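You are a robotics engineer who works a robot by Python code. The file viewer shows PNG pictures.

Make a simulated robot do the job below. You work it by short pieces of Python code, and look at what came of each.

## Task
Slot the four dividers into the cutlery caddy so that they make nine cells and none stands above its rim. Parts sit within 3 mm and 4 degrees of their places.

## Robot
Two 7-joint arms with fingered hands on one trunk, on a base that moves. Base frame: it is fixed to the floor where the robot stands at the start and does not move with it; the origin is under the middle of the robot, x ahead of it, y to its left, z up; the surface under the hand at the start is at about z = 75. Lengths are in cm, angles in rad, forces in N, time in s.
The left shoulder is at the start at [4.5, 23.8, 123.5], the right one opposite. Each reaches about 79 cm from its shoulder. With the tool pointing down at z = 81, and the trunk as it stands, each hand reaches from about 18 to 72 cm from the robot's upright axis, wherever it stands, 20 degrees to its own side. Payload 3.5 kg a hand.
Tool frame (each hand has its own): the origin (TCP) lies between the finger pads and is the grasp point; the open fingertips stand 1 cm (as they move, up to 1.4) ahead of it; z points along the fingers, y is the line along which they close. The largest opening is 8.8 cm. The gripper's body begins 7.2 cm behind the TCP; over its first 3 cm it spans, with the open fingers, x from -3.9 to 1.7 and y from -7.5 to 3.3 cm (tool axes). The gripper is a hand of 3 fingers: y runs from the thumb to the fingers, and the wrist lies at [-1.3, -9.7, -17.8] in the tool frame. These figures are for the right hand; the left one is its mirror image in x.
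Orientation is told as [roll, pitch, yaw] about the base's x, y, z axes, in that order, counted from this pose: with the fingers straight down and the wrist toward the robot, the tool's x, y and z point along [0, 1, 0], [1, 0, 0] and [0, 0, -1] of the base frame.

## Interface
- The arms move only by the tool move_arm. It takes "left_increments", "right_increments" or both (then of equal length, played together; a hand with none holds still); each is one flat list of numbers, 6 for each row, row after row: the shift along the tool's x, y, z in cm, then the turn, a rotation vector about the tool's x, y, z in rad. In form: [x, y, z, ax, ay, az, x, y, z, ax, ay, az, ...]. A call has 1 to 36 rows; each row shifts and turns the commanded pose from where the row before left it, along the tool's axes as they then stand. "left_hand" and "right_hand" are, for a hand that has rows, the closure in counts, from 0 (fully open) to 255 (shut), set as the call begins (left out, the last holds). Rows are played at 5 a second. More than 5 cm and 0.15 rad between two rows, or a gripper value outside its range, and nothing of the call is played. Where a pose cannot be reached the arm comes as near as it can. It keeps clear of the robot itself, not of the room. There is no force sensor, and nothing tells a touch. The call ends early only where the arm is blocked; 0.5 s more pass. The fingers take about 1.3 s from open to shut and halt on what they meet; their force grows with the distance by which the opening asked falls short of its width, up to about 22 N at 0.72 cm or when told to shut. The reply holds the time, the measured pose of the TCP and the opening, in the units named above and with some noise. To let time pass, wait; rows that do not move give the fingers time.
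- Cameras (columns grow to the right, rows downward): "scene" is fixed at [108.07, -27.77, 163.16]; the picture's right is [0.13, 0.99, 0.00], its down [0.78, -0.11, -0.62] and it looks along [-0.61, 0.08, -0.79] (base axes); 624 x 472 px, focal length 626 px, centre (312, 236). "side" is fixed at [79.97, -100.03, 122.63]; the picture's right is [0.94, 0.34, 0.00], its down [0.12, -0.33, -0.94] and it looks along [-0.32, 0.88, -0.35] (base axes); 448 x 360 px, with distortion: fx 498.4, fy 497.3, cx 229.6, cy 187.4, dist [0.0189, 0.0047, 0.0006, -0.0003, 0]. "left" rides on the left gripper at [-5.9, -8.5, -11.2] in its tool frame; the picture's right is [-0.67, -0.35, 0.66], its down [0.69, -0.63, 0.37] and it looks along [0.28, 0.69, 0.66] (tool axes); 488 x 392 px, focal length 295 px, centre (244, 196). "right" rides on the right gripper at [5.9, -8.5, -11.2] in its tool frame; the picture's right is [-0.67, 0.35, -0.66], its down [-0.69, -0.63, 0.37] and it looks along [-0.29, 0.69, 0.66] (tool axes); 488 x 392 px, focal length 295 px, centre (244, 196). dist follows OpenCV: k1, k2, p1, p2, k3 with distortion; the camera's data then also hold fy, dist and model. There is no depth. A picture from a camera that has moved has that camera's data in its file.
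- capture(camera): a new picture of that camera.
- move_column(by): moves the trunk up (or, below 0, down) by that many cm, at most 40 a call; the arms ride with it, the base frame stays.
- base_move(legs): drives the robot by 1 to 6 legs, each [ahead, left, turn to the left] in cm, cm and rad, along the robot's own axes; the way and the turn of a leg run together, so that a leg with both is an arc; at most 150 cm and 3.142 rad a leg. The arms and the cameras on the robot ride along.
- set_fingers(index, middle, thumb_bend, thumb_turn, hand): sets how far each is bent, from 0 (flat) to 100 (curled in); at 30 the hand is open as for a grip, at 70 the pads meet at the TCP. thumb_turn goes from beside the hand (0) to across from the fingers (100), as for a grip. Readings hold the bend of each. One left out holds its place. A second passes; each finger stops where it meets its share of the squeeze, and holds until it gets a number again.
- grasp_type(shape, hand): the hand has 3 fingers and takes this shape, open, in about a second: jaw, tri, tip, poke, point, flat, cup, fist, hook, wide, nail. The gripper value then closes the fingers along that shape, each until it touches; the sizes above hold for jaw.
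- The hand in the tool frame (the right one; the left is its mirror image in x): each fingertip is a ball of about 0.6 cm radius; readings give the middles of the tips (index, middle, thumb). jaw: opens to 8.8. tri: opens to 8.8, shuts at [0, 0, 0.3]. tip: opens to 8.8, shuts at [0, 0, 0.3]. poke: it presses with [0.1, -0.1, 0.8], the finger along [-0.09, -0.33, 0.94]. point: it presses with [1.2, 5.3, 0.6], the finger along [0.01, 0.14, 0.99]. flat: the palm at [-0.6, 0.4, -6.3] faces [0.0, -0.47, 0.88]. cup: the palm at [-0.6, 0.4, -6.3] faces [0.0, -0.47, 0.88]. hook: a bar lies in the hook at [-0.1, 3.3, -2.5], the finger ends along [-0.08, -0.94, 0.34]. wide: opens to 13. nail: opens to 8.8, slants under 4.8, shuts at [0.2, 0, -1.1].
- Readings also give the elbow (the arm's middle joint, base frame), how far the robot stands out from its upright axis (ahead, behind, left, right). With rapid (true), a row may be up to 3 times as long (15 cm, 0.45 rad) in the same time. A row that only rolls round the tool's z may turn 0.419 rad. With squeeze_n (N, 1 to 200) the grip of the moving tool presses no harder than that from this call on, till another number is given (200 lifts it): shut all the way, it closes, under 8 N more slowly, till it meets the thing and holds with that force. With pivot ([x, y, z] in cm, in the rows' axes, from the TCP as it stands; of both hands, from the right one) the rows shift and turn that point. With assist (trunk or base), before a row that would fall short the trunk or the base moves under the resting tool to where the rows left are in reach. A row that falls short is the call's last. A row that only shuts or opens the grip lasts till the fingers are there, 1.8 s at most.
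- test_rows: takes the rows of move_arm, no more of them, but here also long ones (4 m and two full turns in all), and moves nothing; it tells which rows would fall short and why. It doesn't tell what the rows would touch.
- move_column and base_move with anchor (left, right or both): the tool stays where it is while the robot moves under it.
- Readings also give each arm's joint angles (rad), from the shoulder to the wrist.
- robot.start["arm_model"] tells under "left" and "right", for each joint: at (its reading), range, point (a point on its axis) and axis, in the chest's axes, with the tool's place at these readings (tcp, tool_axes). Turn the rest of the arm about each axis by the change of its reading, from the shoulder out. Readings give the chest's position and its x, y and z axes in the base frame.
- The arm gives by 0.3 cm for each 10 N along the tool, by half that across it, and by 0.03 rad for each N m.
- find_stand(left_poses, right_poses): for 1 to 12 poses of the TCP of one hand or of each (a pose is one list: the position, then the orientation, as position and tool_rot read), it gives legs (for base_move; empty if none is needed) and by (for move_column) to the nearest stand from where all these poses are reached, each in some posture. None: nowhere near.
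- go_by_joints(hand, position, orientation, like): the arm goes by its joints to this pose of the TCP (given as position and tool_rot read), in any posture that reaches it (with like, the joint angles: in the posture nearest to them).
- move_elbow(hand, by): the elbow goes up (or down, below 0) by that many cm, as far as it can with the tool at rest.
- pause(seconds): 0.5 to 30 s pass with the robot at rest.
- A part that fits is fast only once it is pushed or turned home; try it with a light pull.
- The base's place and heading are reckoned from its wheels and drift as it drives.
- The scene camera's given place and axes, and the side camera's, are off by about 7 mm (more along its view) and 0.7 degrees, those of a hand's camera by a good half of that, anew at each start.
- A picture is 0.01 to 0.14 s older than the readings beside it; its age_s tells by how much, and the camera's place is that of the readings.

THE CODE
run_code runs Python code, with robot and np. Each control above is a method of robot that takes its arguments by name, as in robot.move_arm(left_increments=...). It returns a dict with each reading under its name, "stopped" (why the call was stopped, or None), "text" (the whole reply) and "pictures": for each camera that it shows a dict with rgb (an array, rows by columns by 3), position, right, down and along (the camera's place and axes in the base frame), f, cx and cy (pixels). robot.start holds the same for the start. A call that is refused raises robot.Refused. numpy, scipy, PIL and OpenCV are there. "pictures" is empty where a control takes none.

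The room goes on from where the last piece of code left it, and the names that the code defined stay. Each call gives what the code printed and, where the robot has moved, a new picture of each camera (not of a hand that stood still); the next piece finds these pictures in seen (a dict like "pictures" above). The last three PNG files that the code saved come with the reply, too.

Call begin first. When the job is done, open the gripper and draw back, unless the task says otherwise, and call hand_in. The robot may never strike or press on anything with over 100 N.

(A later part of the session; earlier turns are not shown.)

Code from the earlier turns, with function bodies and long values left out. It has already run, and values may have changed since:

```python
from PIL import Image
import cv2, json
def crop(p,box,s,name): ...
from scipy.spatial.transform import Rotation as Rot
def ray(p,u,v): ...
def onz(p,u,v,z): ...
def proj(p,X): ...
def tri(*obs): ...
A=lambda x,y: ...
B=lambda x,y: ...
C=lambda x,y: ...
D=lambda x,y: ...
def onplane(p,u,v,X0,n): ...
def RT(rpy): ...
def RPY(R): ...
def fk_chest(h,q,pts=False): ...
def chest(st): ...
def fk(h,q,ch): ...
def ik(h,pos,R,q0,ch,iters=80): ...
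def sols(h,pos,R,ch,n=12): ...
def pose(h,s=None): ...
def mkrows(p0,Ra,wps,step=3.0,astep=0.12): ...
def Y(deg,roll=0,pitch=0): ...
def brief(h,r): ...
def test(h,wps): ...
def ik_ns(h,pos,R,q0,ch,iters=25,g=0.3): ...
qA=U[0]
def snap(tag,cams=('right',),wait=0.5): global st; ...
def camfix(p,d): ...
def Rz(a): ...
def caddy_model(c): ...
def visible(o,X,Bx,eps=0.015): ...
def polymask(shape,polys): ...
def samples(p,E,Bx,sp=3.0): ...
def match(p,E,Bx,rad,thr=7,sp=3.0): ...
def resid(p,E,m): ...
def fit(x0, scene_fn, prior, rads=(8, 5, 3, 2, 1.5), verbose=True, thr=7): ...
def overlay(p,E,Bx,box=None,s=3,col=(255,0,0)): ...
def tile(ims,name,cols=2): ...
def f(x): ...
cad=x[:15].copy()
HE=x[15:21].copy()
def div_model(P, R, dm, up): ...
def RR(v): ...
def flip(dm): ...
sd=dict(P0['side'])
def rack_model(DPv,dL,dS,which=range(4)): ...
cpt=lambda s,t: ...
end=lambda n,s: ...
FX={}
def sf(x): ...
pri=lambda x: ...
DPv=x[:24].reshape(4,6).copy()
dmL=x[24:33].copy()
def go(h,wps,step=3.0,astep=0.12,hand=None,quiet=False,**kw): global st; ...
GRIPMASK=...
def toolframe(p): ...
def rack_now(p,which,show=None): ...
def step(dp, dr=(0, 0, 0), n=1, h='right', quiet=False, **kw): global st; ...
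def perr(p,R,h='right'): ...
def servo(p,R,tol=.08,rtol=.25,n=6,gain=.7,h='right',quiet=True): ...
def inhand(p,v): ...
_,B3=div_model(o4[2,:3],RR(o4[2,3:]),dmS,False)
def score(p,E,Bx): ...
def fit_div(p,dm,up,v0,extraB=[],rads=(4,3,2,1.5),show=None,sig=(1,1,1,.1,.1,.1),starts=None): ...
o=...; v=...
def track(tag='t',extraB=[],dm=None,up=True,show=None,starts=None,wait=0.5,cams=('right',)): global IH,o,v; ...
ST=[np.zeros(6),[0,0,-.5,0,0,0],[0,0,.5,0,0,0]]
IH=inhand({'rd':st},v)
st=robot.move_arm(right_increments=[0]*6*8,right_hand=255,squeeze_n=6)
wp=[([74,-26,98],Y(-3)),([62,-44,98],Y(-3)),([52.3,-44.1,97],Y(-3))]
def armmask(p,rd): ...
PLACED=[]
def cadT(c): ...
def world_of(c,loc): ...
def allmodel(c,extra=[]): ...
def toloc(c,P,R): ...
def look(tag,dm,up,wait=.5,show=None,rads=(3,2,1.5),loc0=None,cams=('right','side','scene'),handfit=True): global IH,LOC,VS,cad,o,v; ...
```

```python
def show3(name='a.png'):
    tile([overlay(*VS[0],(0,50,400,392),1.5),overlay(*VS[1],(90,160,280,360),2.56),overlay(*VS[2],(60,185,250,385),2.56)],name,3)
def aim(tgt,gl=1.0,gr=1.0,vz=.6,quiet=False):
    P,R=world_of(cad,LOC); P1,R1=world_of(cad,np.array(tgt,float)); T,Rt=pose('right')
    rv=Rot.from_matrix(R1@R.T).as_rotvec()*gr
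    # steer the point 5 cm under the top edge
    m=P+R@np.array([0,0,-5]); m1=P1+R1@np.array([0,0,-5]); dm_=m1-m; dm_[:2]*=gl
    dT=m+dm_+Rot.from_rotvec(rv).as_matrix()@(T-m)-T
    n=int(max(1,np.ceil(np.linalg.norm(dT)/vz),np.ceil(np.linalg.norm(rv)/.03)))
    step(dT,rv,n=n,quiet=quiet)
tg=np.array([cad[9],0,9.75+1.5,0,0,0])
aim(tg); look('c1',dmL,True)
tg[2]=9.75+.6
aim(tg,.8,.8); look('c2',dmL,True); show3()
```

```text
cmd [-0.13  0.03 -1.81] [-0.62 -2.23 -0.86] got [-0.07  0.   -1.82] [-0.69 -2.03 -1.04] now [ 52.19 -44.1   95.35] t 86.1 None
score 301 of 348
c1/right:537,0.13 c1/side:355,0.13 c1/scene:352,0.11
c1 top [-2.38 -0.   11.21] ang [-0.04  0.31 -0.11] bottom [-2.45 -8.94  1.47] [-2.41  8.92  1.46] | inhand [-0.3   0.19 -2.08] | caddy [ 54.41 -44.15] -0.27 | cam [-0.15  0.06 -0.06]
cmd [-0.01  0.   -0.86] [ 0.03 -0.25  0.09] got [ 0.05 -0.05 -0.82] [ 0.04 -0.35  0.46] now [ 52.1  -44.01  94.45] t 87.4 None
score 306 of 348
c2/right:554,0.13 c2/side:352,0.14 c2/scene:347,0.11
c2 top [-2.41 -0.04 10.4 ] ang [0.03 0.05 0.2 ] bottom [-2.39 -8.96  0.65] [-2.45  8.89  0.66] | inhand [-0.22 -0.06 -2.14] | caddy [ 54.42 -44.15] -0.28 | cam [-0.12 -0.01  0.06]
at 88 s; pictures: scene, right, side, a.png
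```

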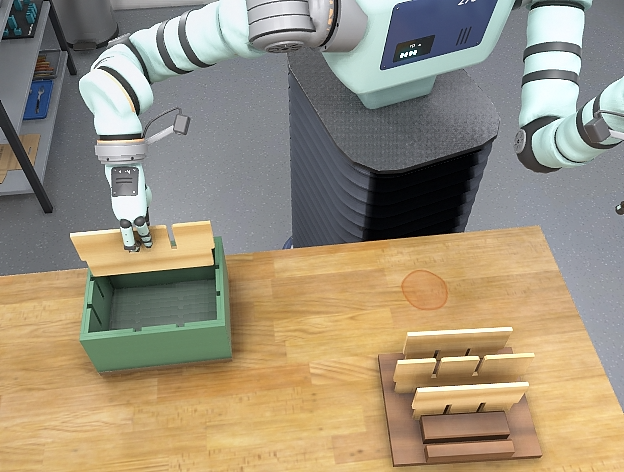

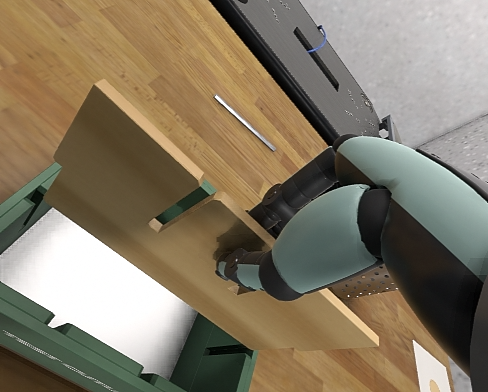

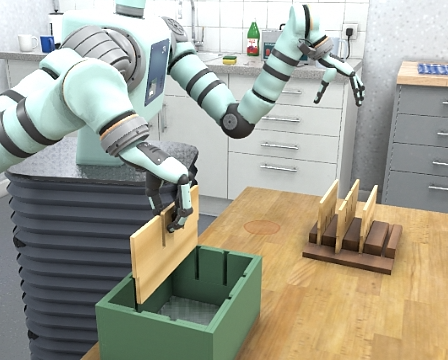

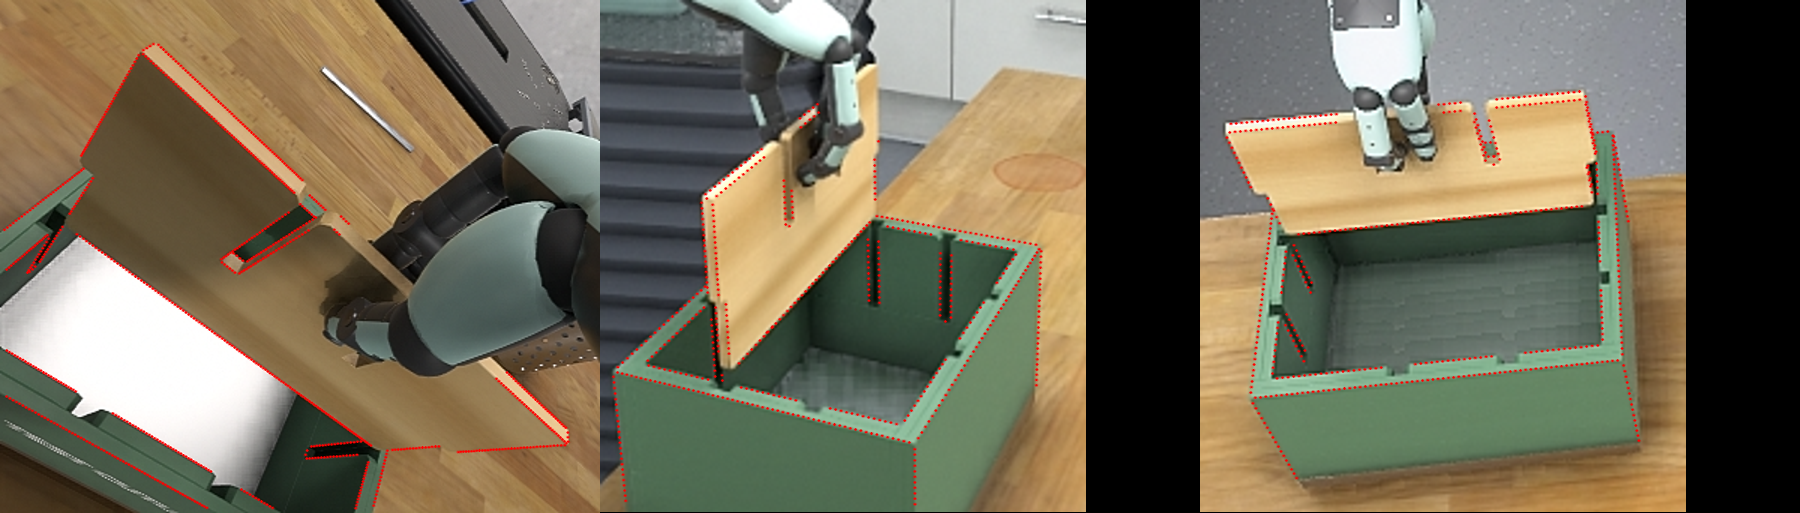

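```python
def descend(tg,zs,dm,up,gl=.6,gr=.5):
    for z in zs:
        z0=IH[0][2]; t=np.array(tg,float); t[2]=z
        aim(t,gl,gr,vz=.35); look(f'z{z}',dm,up)
        if abs(LOC[2]-z)>.4 or np.degrees(np.abs(LOC[3:]-t[3:]).max())>2.2 or np.abs(LOC[:2]-t[:2]).max()>.35 or st['stopped']:
            print('STOP: off track'); break
    show3()
descend(tg,[9.2,7.8,6.3],dmL,True)
```

```text
cmd [ 0.01  0.02 -1.2 ] [-0.02 -0.02 -0.1 ] got [-0.02  0.1  -1.15] [0. 0. 0.] now [ 52.1  -43.96  93.28] t 89.1 None
score 307 of 348
z9.2/right:601,0.13 z9.2/side:342,0.12 z9.2/scene:344,0.11
z9.2 top [-2.42  0.08  9.14] ang [0.06 0.02 0.19] bottom [-2.4  -8.83 -0.62] [-2.46  9.02 -0.6 ] | inhand [-0.16 -0.08 -2.01] | caddy [ 54.41 -44.15] -0.26 | cam [-0.05 -0.03  0.11]
cmd [ 0.01 -0.05 -1.34] [-0.03 -0.01 -0.1 ] got [-0.07 -0.02 -1.52] [0. 0. 0.] now [ 52.   -43.94  91.74] t 90.8 None
score 308 of 348
z7.8/right:655,0.11 z7.8/side:331,0.12 z7.8/scene:339,0.11
z7.8 top [-2.39 -0.01  7.71] ang [0.1  0.03 0.19] bottom [-2.37 -8.92 -2.06] [-2.43  8.93 -2.03] | inhand [-0.3   0.26 -2.03] | caddy [ 54.41 -44.15] -0.28 | cam [-0.11  0.03 -0.11]
cmd [-0.    0.01 -1.41] [-0.05 -0.01 -0.09] got [ 0.17 -0.13 -1.36] [0. 0. 0.] now [ 52.17 -44.08  90.39] t 92.5 None
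score 301 of 340
z6.3/right:696,0.13 z6.3/side:317,0.12 z6.3/scene:358,0.10
z6.3 top [-2.43 -0.08  6.28] ang [0.17 0.02 0.15] bottom [-2.41 -8.98 -3.49] [-2.46  8.88 -3.44] | inhand [-0.35 -0.01 -2.04] | caddy [ 54.41 -44.15] -0.28 | cam [-0.2  -0.04 -0.05]
at 93 s; pictures: scene, right, side, a.png
```

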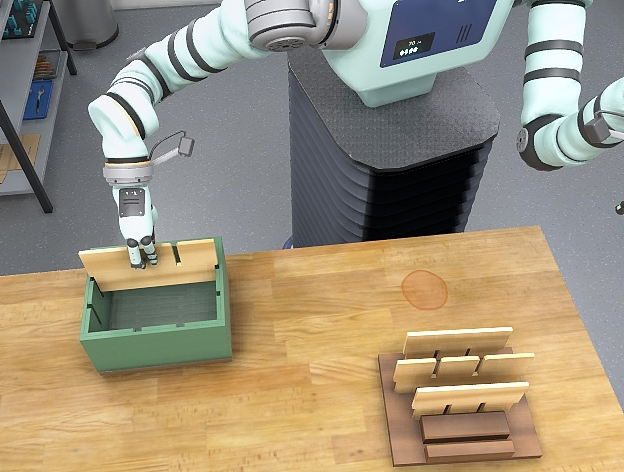

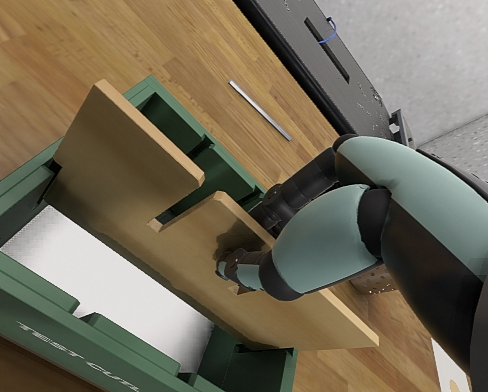

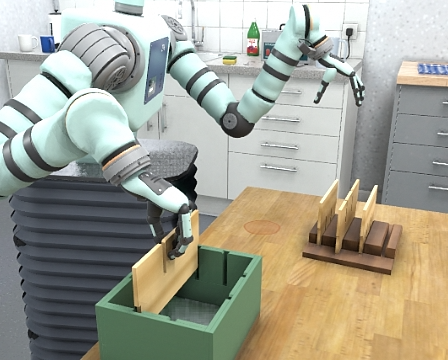

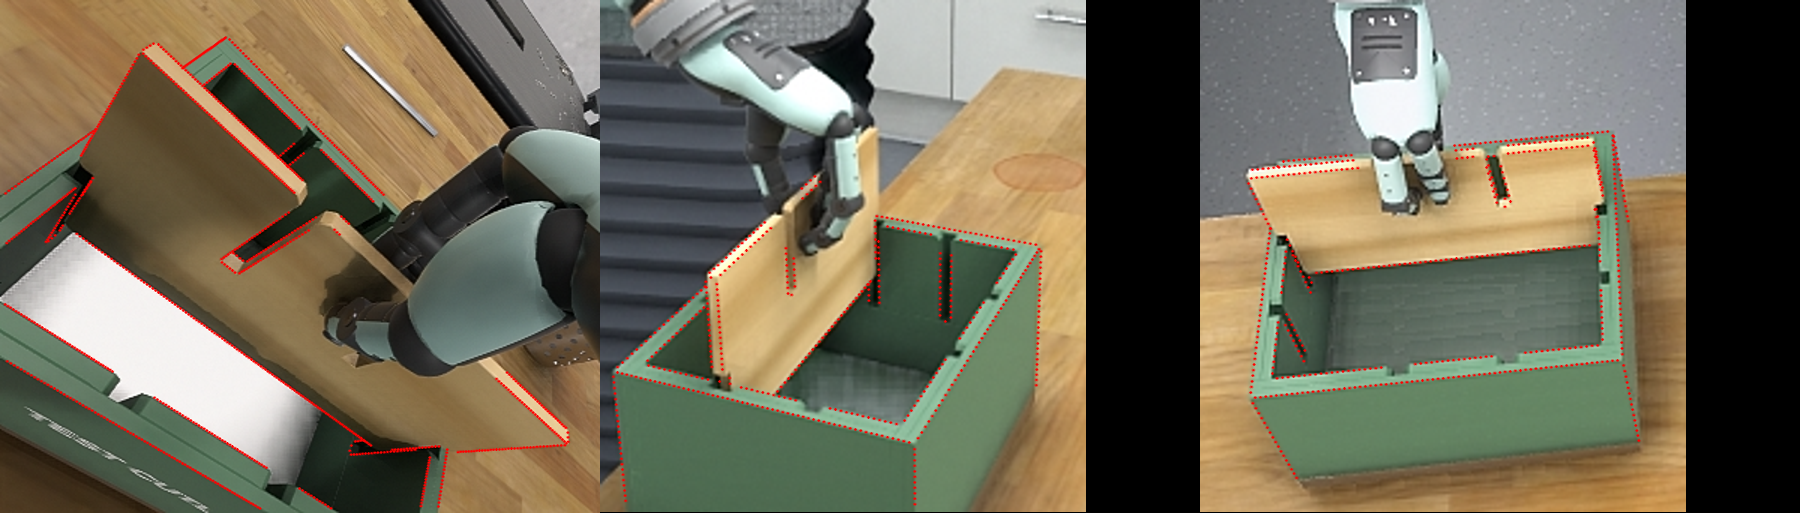

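```python
descend(tg,[5.0,3.6,2.0,0.6],dmL,True); brief('right',st)
```

```text
cmd [ 0.02  0.04 -1.28] [-0.08 -0.01 -0.08] got [-0.06  0.15 -1.13] [ 0.01  0.11 -0.52] now [ 52.09 -43.92  89.27] t 94.1 None
score 311 of 346
z5.0/right:712,0.14 z5.0/side:322,0.11 z5.0/scene:373,0.11
z5.0 top [-2.36  0.01  5.1 ] ang [ 0.16  0.07 -0.18] bottom [-2.4  -8.89 -4.68] [-2.34  8.97 -4.63] | inhand [-0.31  0.13 -1.92] | caddy [ 54.41 -44.15] -0.27 | cam [-0.08  0.02 -0.05]
cmd [-0.02 -0.01 -1.5 ] [-0.08 -0.04  0.09] got [ 0.03 -0.13 -1.63] [ 0.11 -0.01  0.  ] now [ 52.12 -44.03  87.64] t 96.0 None
score 298 of 330
z3.6/right:741,0.14 z3.6/side:316,0.11 z3.6/scene:370,0.10
z3.6 top [-2.36 -0.03  3.55] ang [0.47 0.2  0.14] bottom [-2.37 -8.88 -6.27] [-2.41  8.97 -6.12] | inhand [-0.13  0.06 -1.94] | caddy [ 54.41 -44.16] -0.27 | cam [ 0.02  0.02 -0.03]
cmd [-0.02  0.01 -1.55] [-0.24 -0.1  -0.07] got [ 0.07  0.05 -1.55] [-0.38 -0.49 -0.01] now [ 52.18 -43.99  86.1 ] t 97.9 None
score 283 of 316
z2.0/right:801,0.13 z2.0/side:312,0.11 z2.0/scene:373,0.10
z2.0 top [-2.44 -0.01  2.02] ang [-0.02 -0.1   0.12] bottom [-2.4  -8.94 -7.72] [-2.44  8.91 -7.73] | inhand [-0.2  -0.1  -2.01] | caddy [ 54.41 -44.16] -0.29 | cam [0.02 0.   0.02]
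cmd [ 0.02  0.01 -1.42] [ 0.01  0.05 -0.06] got [-0.06 -0.08 -1.4 ] [ 0.11 -0.01  0.01] now [ 52.12 -44.06  84.71] t 99.6 None
score 272 of 303
z0.6/right:866,0.14 z0.6/side:306,0.11 z0.6/scene:377,0.09
z0.6 top [-2.43  0.02  0.63] ang [-0.05 -0.12  0.13] bottom [-2.39 -8.91 -9.12] [-2.43  8.94 -9.13] | inhand [-0.16  0.03 -1.95] | caddy [ 54.41 -44.16] -0.28 | cam [-0.04  0.   -0.08]
t=100.1 right pos [52.12, -44.06, 84.72] rot deg [-0.97 -2.69 -4.01] gap 0.08 q [-0.468, 0.461, 0.883, 2.318, 1.363, -1.604, 0.471] elbow [15.0, -40.13, 90.9] stopped None
at 100 s; pictures: scene, right, side, a.png
```

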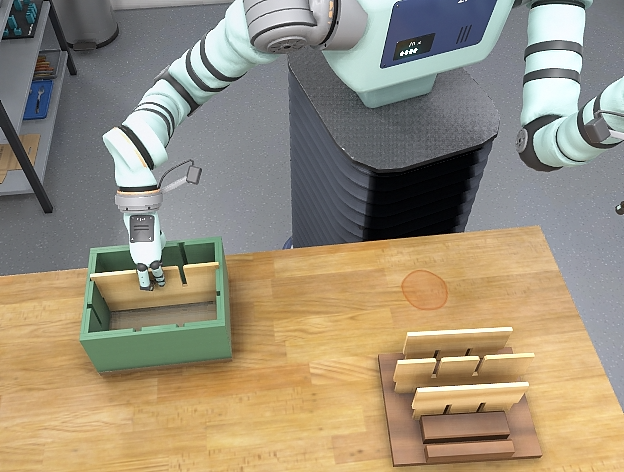

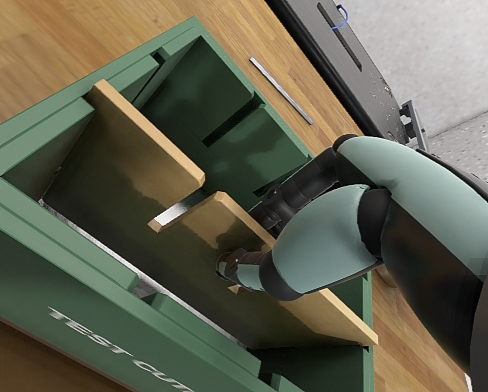

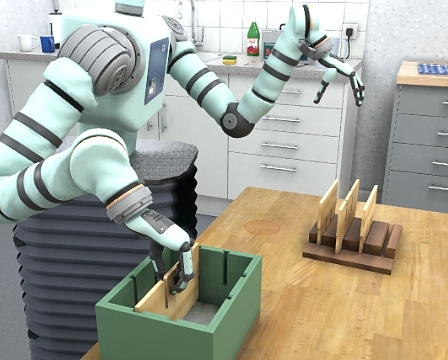

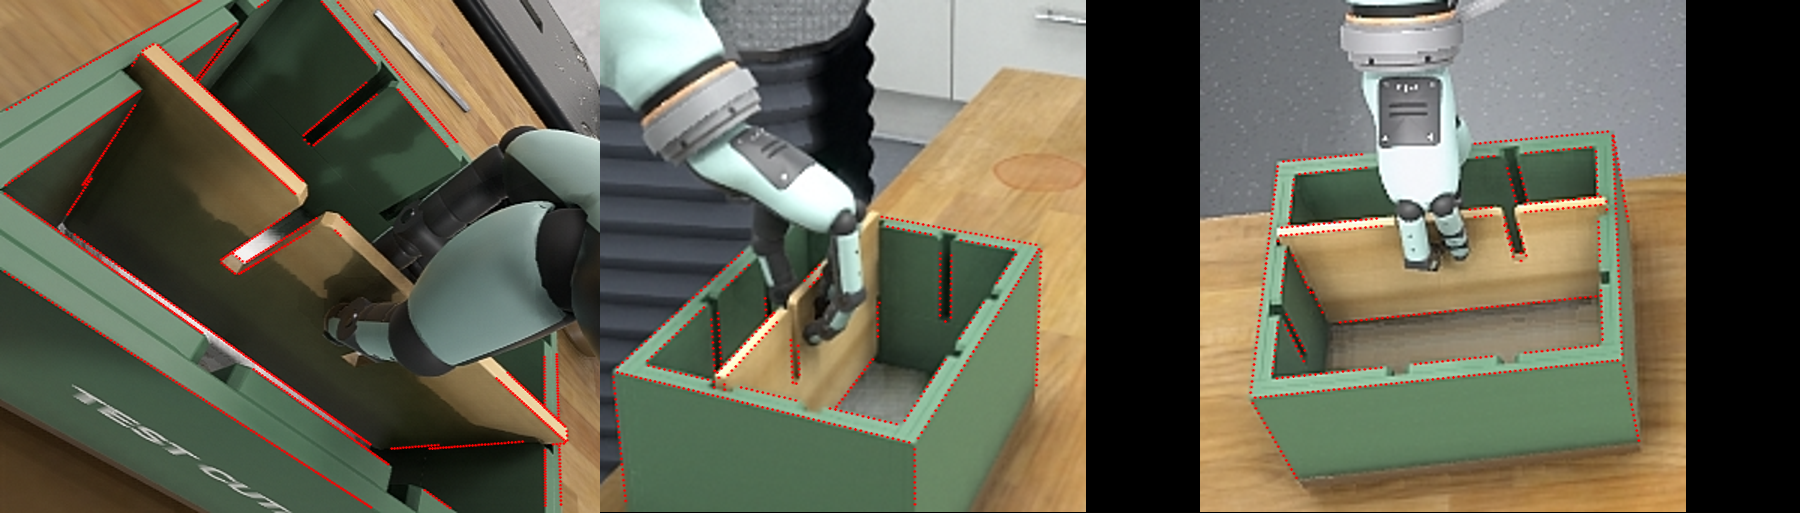

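```python
step([0,0,-.7],n=3); look('s1',dmL,True)
step([0,0,-.35],n=2); look('s2',dmL,True); show3(); print(st['right_fingertips'])
```

```text
cmd [ 0.   0.  -0.7] [0. 0. 0.] got [ 0.08 -0.13 -0.63] [0. 0. 0.] now [ 52.2  -44.19  84.09] t 101.0 None
score 183 of 208
s1/right:800,0.15 s1/side:297,0.12 s1/scene:372,0.09
s1 top [-2.48 -0.06 -0.12] ang [ 0.16 -1.42  0.05] bottom [-2.23 -8.95 -9.89] [-2.25  8.9  -9.84] | inhand [-0.19 -0.24 -1.94] | caddy [ 54.41 -44.16] -0.28 | cam [-0.12 -0.09  0.05]
cmd [ 0.    0.   -0.35] [0. 0. 0.] got [-0.14  0.12 -0.07] [ 0.   -0.    0.11] now [ 52.06 -44.06  84.02] t 102.2 None
score 181 of 203
s2/right:806,0.16 s2/side:300,0.11 s2/scene:369,0.09
s2 top [-2.49 -0.03 -0.13] ang [ 0.14 -1.32  0.09] bottom [-2.25 -8.93 -9.9 ] [-2.28  8.92 -9.86] | inhand [-0.26  0.02 -1.98] | caddy [ 54.42 -44.16] -0.29 | cam [-0.17 -0.02 -0.03]
[[0.46, 0.31, 0.4], [-1.01, 0.54, 0.33], [0.05, -1.04, 0.14]]
at 103 s; pictures: scene, right, side, a.png
```

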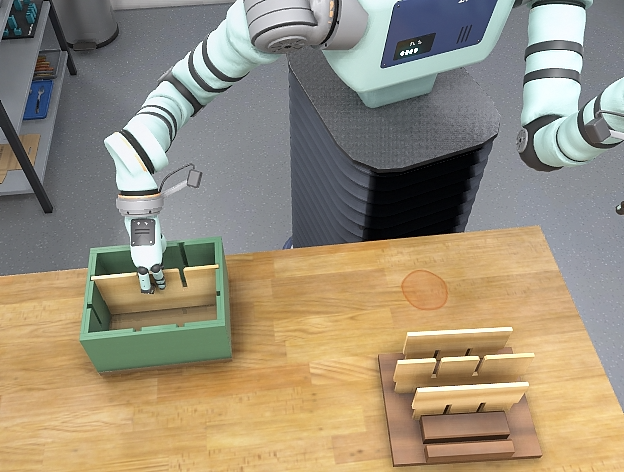

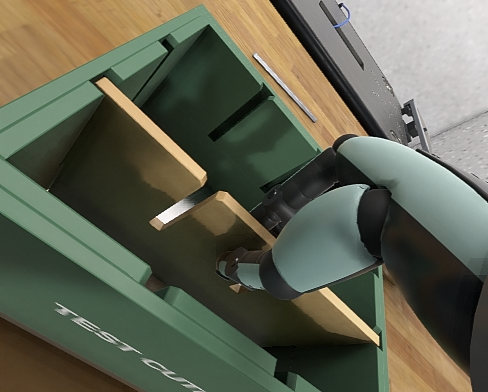

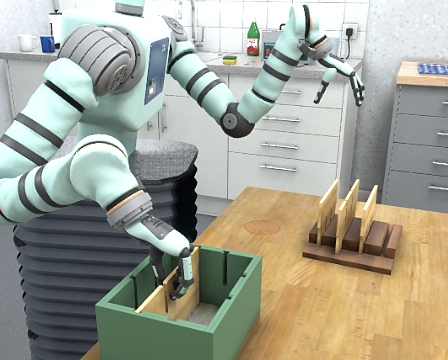

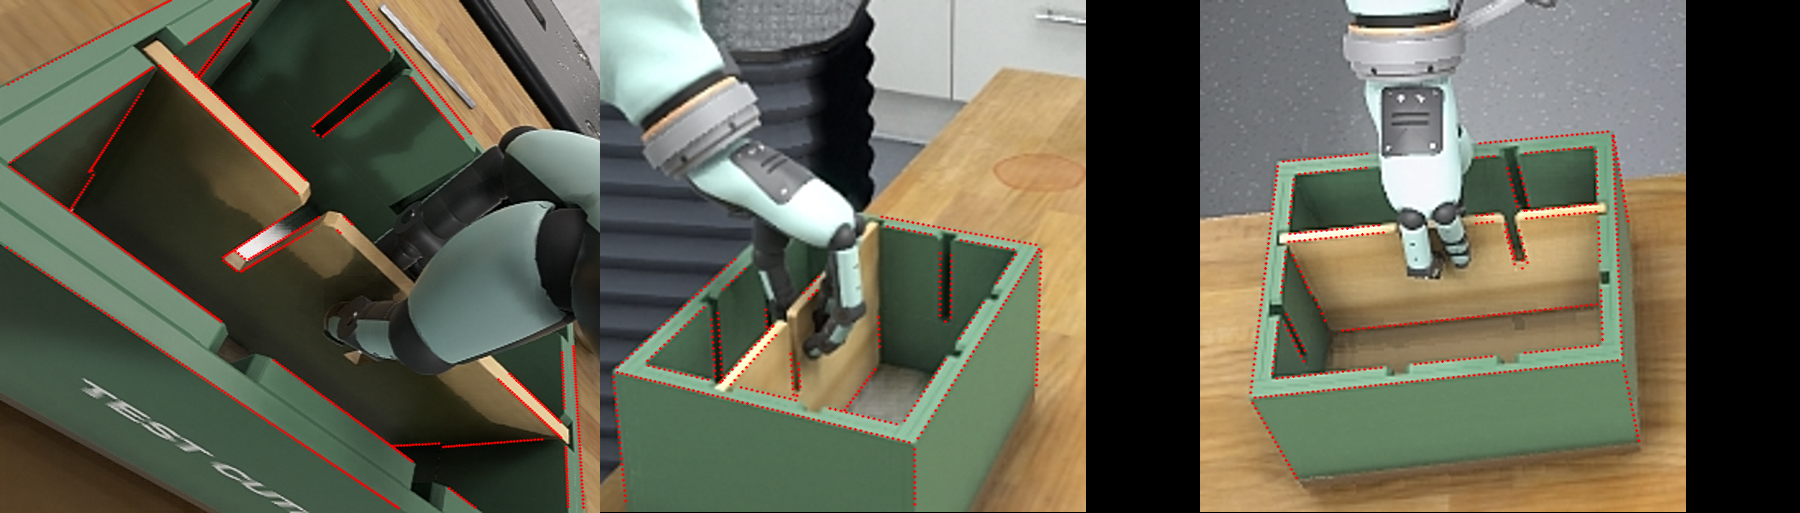

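```python
step([0,0,.3],n=1)
st=robot.move_arm(right_increments=[0]*6*4,right_hand=200); brief('right',st); print(st['right_fingertips'])
step([0,0,6],n=6)
look('rel',dmL,True,loc0=LOC.copy()); show3()
```

```text
cmd [0.  0.  0.3] [0. 0. 0.] got [-0.04 -0.08 -0.04] [-0.05  0.18 -0.06] now [ 52.01 -44.15  83.97] t 103.1 None
t=105.1 right pos [51.98, -44.11, 83.99] rot deg [-1.2  -2.52 -3.95] gap 1.85 q [-0.466, 0.443, 0.871, 2.306, 1.34, -1.585, 0.445] elbow [15.16, -39.5, 90.67] stopped None
[[0.49, 1.54, 0.28], [-0.94, 1.51, 0.25], [0.01, -1.68, 0.33]]
cmd [0. 0. 6.] [0. 0. 0.] got [0.06 0.12 5.97] [0. 0. 0.] now [ 52.04 -43.99  89.96] t 106.7 None
rel/right:729,0.14 rel/side:360,0.10 rel/scene:385,0.09
rel top [-2.39 -0.07 -0.13] ang [ 0.19 -0.28 -0.01] bottom [-2.34 -8.96 -9.91] [-2.34  8.89 -9.85] | inhand [-0.07 -0.08  3.97] | caddy [ 54.41 -44.15] -0.29 | cam [ 0.04  0.07 -0.02]
at 107 s; pictures: scene, right, side, a.png
```

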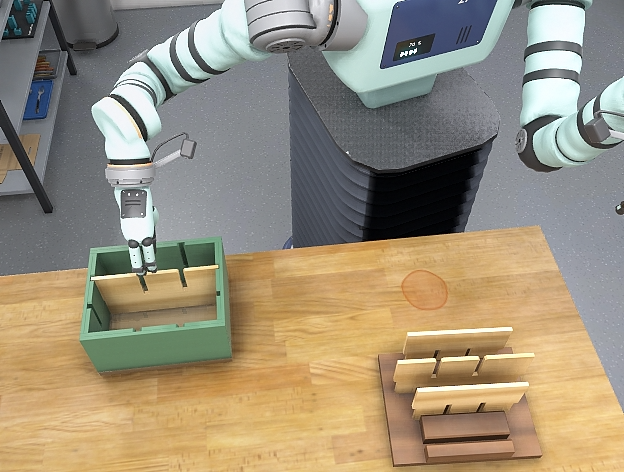

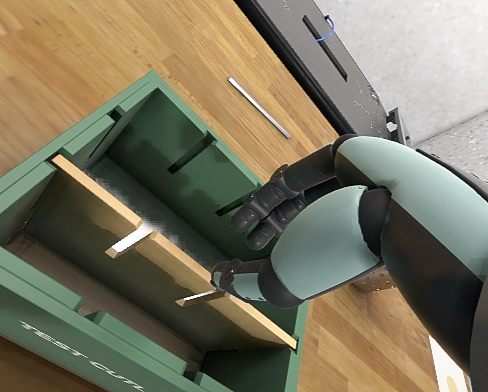

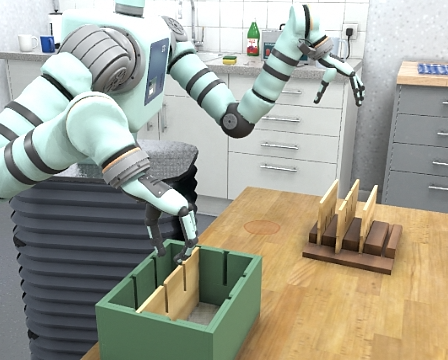

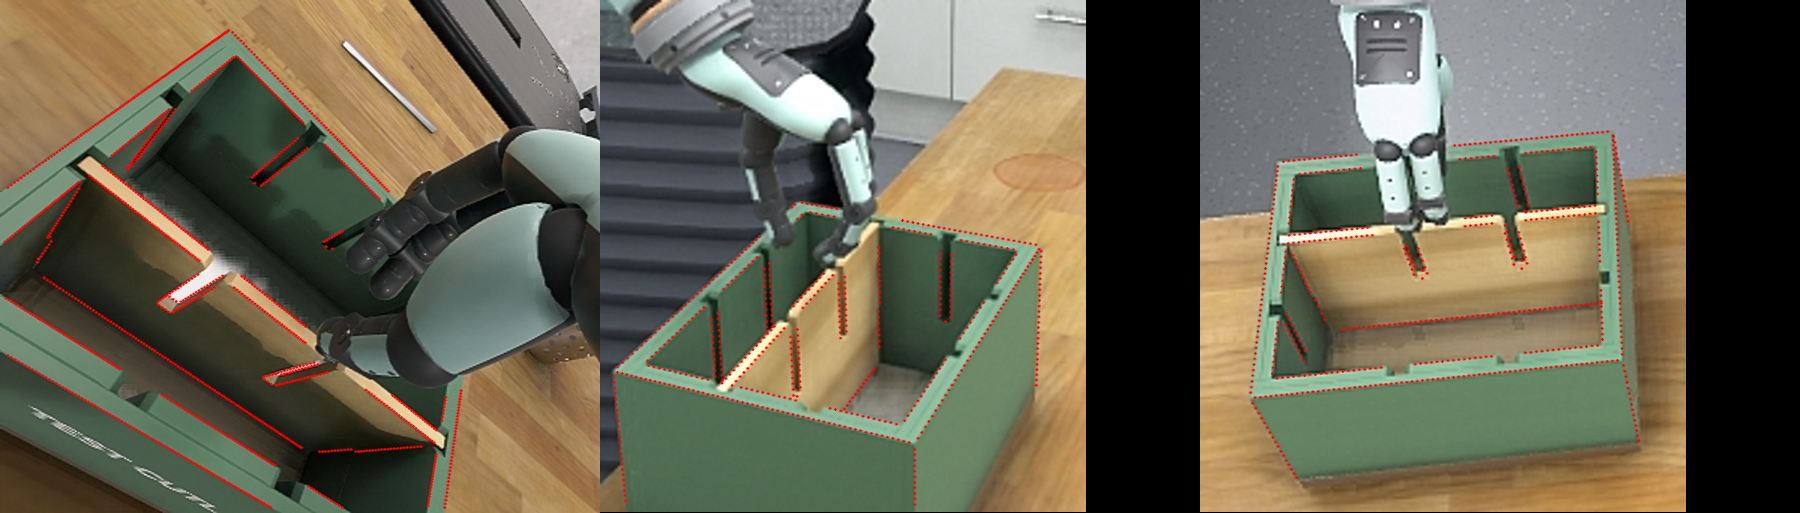

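```python
PLACED.append((LOC.copy(),dmL,True))
step([0,0,8],n=4)
sdc=camfix(sd,FX['side']); Tp=np.array([62,-50,100.])
xa=Tp-sdc['position']; xa/=np.linalg.norm(xa); ya=np.array([xa[1],-xa[0],0]); ya/=np.linalg.norm(ya); Rp=np.stack([xa,ya,np.cross(xa,ya)],1)
print(np.degrees(RPY(Rp)))
test('right',[(Tp,Rp)])
go('right',[(Tp,Rp)])
def profile(p,s=60):
    q=camfix(p,FX['side']); T,Rt=toolframe(p)
    yy,zz=np.meshgrid(np.arange(-6,7,1/s),np.arange(-8,2,1/s))
    uv=proj(q,T+yy.reshape(-1,1)*Rt[:,1]+zz.reshape(-1,1)*Rt[:,2])-.5
    im=cv2.remap(p['rgb'],uv[:,0].reshape(yy.shape).astype(np.float32),uv[:,1].reshape(yy.shape).astype(np.float32),cv2.INTER_CUBIC)
    for k in range(-6,7): cv2.line(im,((k+6)*s,0),((k+6)*s,10*s),(255,0,0) if k==0 else (255,255,0),1); cv2.putText(im,str(k),((k+6)*s+2,12),0,.45,(255,0,0))
    for k in range(-8,2): cv2.line(im,(0,(k+8)*s),(13*s,(k+8)*s),(255,0,0) if k==0 else (255,255,0),1); cv2.putText(im,str(k),(2,(k+8)*s+14),0,.45,(255,0,0))
    for f_ in p['rd']['right_fingertips']: cv2.circle(im,(int((f_[1]+6)*s),int((f_[2]+8)*s)),int(.6*s),(0,0,255),1)
    return im
ims=[]
for shape,cnt in [('jaw',200),('jaw',220),('tip',220),('nail',220)]:
    if st['right_shape']!=shape: st=robot.grasp_type(shape=shape,hand='right')
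    st=robot.move_arm(right_increments=[0]*6*2,right_hand=cnt)
    p=snap('prof',('side',))['side']; ims.append(profile(p)); print(shape,cnt,st['right_finger_gap'],st['right_fingertips'],st['right_bend'])
tile(ims,'a.png')
```

```text
cmd [0. 0. 8.] [0. 0. 0.] got [-0.02 -0.11  7.99] [0. 0. 0.] now [ 52.02 -44.11  97.93] t 108.6 None
[-23.39   0.    20.64]
every row is in reach
right fingertips at the last pose, as now bent (base frame): [[63.5, -49.1, 99.6], [63.8, -50.3, 100.1], [60.5, -50.7, 99.8]]
t=110.0 right pos [62.09, -49.95, 100.22] rot deg [-23.2    0.17  20.86] gap 1.85 q [-0.367, 1.079, 1.033, 2.028, 1.681, -1.721, 0.19] elbow [26.29, -50.34, 102.14] stopped None
jaw 200 1.85 [[0.49, 1.54, 0.28], [-0.94, 1.51, 0.25], [0.01, -1.68, 0.33]] [61.0, 62.0, 62.0, 100.0]
jaw 220 1.38 [[0.42, 1.2, 0.26], [-0.89, 1.21, 0.37], [0.03, -1.21, 0.16]] [65.0, 65.0, 64.0, 100.0]
tip 220 1.13 [[0.02, 1.23, 0.38], [-0.78, -0.34, -3.99], [0.05, -1.29, 0.33]] [64.0, 93.0, 64.0, 100.0]
nail 220 1.2 [[0.24, 1.23, -1.02], [-0.73, -0.34, -3.86], [0.28, -1.27, -1.1]] [73.0, 93.0, 50.0, 100.0]
at 121 s; pictures: scene, right, side, a.png
```

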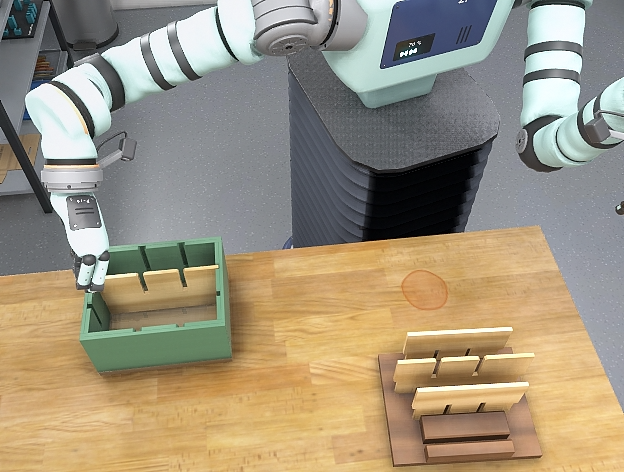

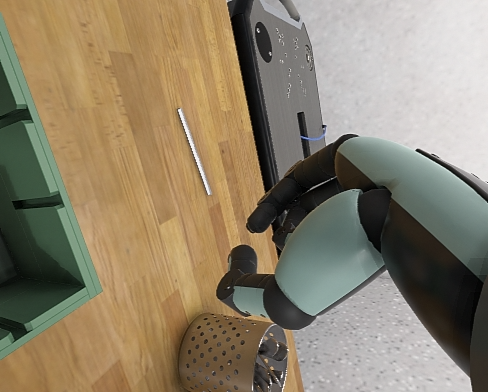

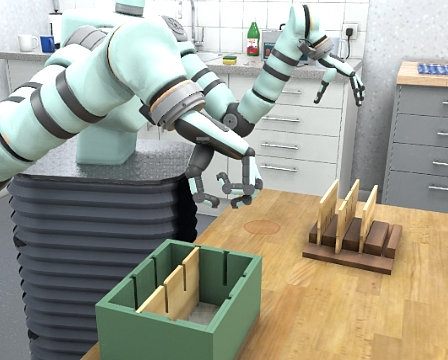

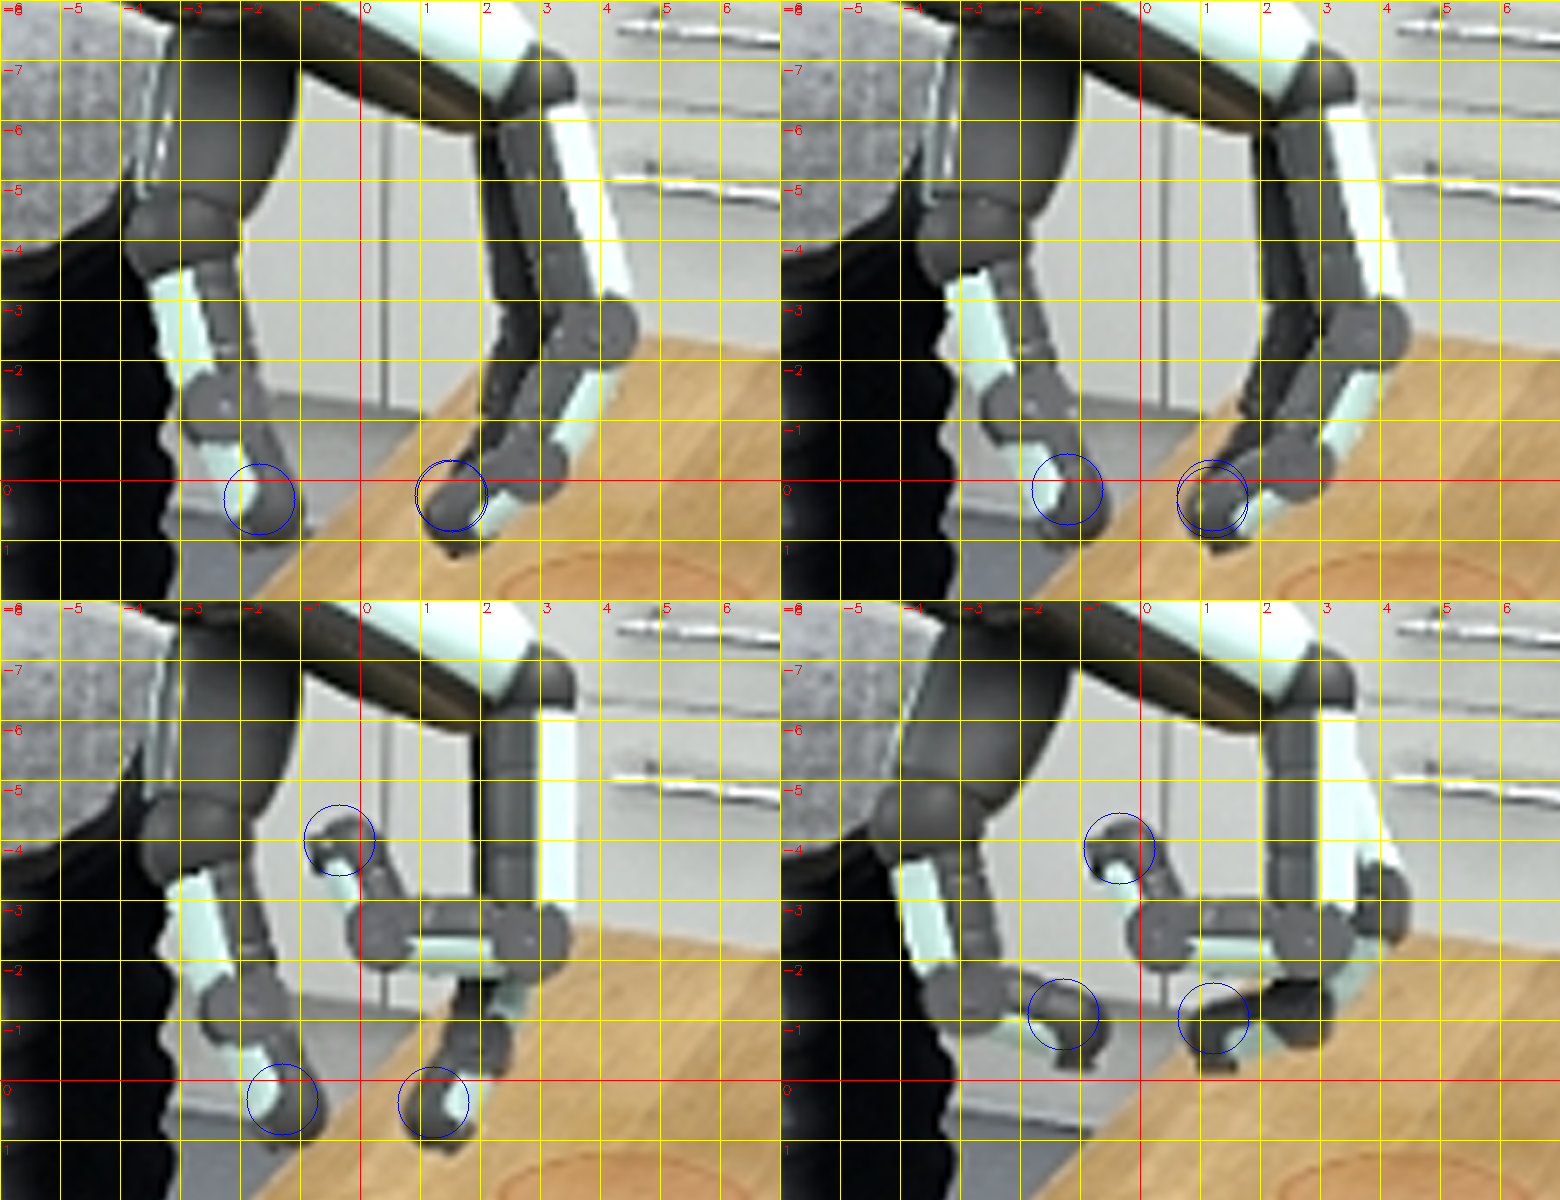

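```python
st=robot.grasp_type(shape='jaw',hand='right')
go('right',[([64,-44,104],Y(0))],hand=213)
ch=chest(st); q=qA.copy()
for t in np.linspace(0,1,6): q,e,m=ik_ns('right',np.array([71.5,-1.4,97])*(1-t)+t*np.array([73,-14,104]),Y(-4),q,ch,12)
print(q,m)
st=robot.go_by_joints(hand='right',position=[73,-14,104],orientation=[0,0,-0.065],like=[float(a) for a in q]); brief('right',st); print(st['text'][:300])
g2=DPv[1]; G=g2[:3]+[-.1,0,0]
test('right',[(G+[0,0,5],Y(-3.7)),(G+[0,0,-1.5],Y(-3.7)),(G+[0,0,12],Y(-3.7)),([68,-18,99],Y(-45)),([62,-32,99],Y(-90)),([58,-42,99],Y(-135)),([56.8,-44.1,98],Y(-179)),([56.8,-44.1,98],Y(-186)),([56.8,-44.1,84],Y(-184))])
```

```text
t=123.3 right pos [63.8, -43.77, 103.88] rot deg [-0.11  0.23  0.11] gap 1.71 q [-0.426, 1.323, 1.038, 1.969, 1.902, -1.744, 0.869] elbow [29.35, -51.82, 108.76] stopped None
[ 2.08  1.48 -1.78  2.04 -2.28  1.44 -2.15] 0.47107003369556244
t=127.4 right pos [73.03, -13.92, 104.17] rot deg [ 0.11  0.11 -3.72] gap 1.44 q [2.012, 1.491, -1.702, 2.054, -2.302, 1.468, -2.164] elbow [49.58, -39.54, 126.0] stopped None
time_s: 127.4
left_position: [63.99, 21.6, 100.22]
left_tool_rot: [0.003, 0.031, 0.268]
left_finger_gap: 8.77
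left_shape: jaw
left_bend: [30.0, 30.0, 30.0, 97.0]
left_fingertips: [[-0.46, 4.87, 0.24], [0.88, 4.98, 0.29], [0.0, -4.99, 0.06]]
left_joint angles: [1.019, -0.243, 0.07, 1.892, 0.906, -2.8
every row is in reach
right fingertips at the last pose, as now bent (base frame): [[55.5, -44.6, 83.6], [55.5, -43.2, 83.6], [58.2, -44.3, 83.6]]
at 127 s; pictures: scene, right, side
```

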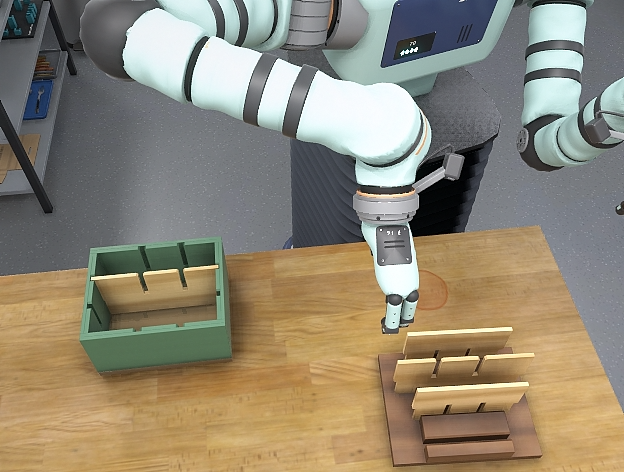

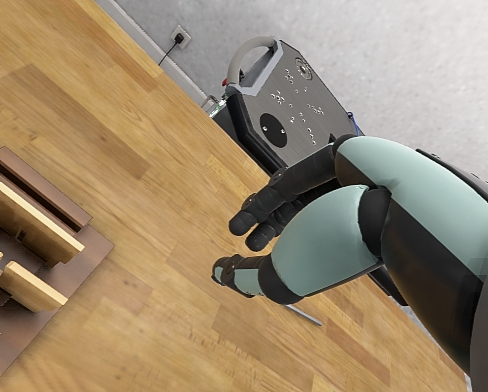

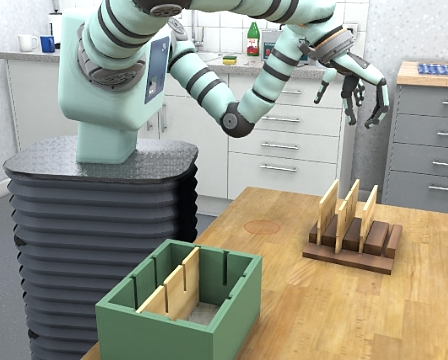

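```python
go('right',[(G+[0,0,8],Y(-3.7)),(G+[0,0,2.5],Y(-3.7))],step=2)
o=snap('h2',('right','side','scene'))
o2=rack_now(o['right'],[0,2,1]); print(o2[1],inhand(o['right'],o2[1])[0],st['right_fingertips'])
q=camfix(o['right'],HE); T,Rt=toolframe(q); s=6; box=(180,170,310,310)
im=np.array(Image.fromarray(q['rgb']).crop(box).resize((130*s,140*s),Image.BICUBIC)); im=np.clip(255*(im/255.)**.6,0,255).astype(np.uint8)
for f_ in st['right_fingertips']:
    X=T+Rt@np.array(f_); u,w=proj(q,X)[0]; cv2.circle(im,(int((u-box[0])*s),int((w-box[1])*s)),int(.6*q['f']/((X-q['position'])@q['along'])*s),(255,0,0),1)
Image.fromarray(im).save('a.png'); crop(o['side'],(310,120,410,270),6,'b.png')
```

```text
t=130.1 right pos [71.28, -1.6, 87.99] rot deg [ 0.11  0.17 -3.9 ] gap 1.44 q [1.768, 0.979, -1.785, 1.946, -2.642, 1.452, -1.648] elbow [58.05, -27.76, 118.94] stopped None
h2/right:565,0.10
shift [-0.24 -0.06  0.12] [0.09 0.06 0.  ]
[71.37 -1.39 85.73  0.    0.   -0.07] [0.21 0.09 2.28] [[0.58, 1.28, 0.31], [-0.85, 1.47, 0.27], [-0.03, -1.4, 0.22]]
at 131 s; pictures: scene, right, side, a.png, b.png
```

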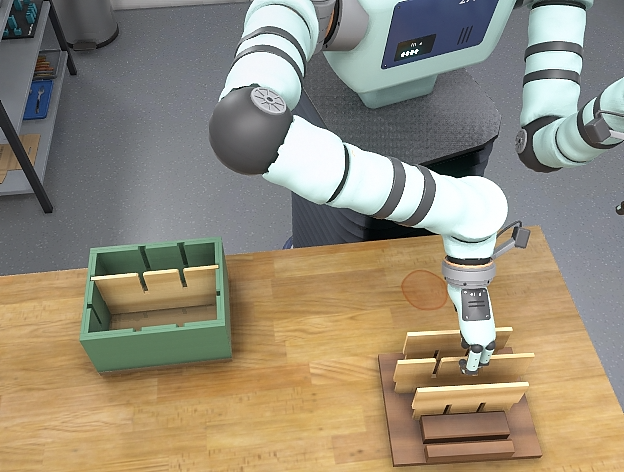

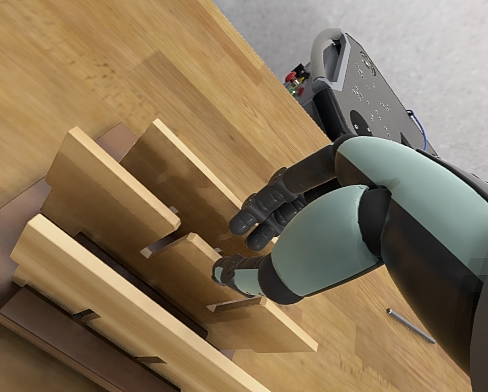

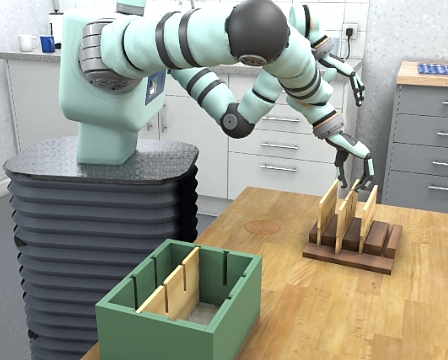

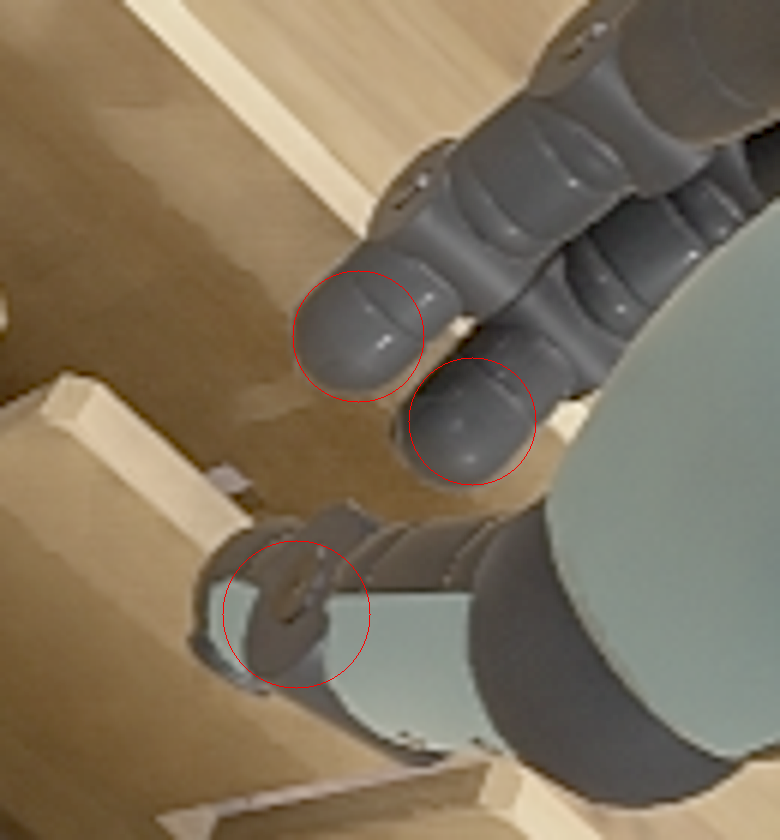

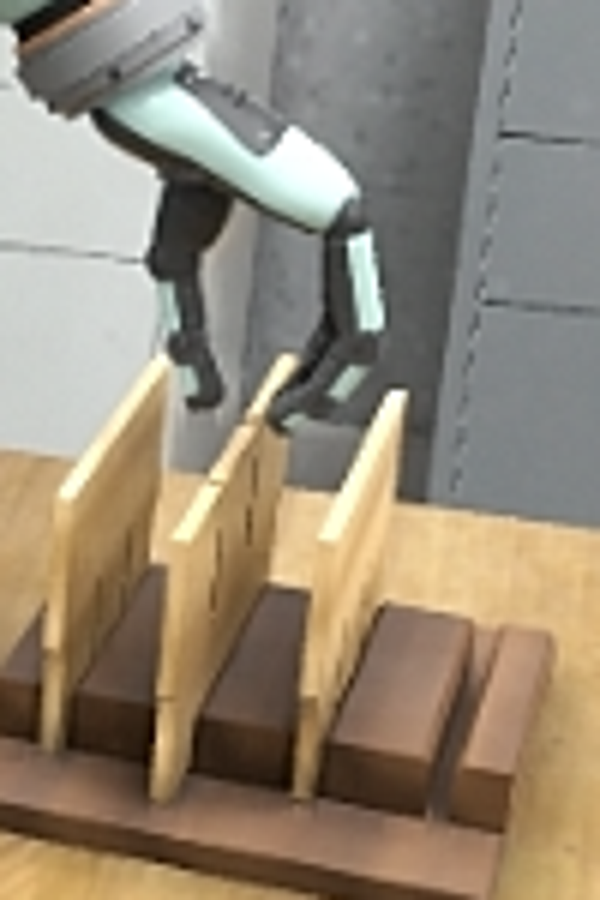

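```python
step([0,.15,-1.6],n=3)
o=snap('h2b',('right',)); o2=rack_now(o['right'],[0,2,1]); ih=inhand(o['right'],o2[1])[0]; print(ih)
T,Rt=pose('right'); d=Rt@(ih-np.array([0.03,.1,-1.55])); d[:2]*=.5
step(d,n=4)
o=snap('p2',('right','side')); o2=rack_now(o['right'],[0,2,1],'a.png'); IH=inhand(o['right'],o2[1]); print(IH[0])
crop(o['side'],(310,140,410,270),6,'b.png')
```

```text
cmd [ 0.    0.15 -1.6 ] [0. 0. 0.] got [ 0.08  0.22 -1.59] [0. 0. 0.] now [71.35 -1.38 86.42] t 131.5 None
h2b/right:556,0.12
shift [-0.35 -0.04  0.09] [ 0.05  0.14 -0.01]
[ 0.01 -0.07  0.73]
cmd [-0.09  0.   -2.28] [0. 0. 0.] got [-0.07  0.13 -2.38] [0. 0. 0.] now [71.27 -1.25 84.05] t 133.4 None
p2/right:572,0.12
shift [-0.25 -0.18  0.09] [-0.01 -0.07 -0.03]
[-0.23  0.09 -1.65]
at 134 s; pictures: scene, right, side, a.png, b.png
```

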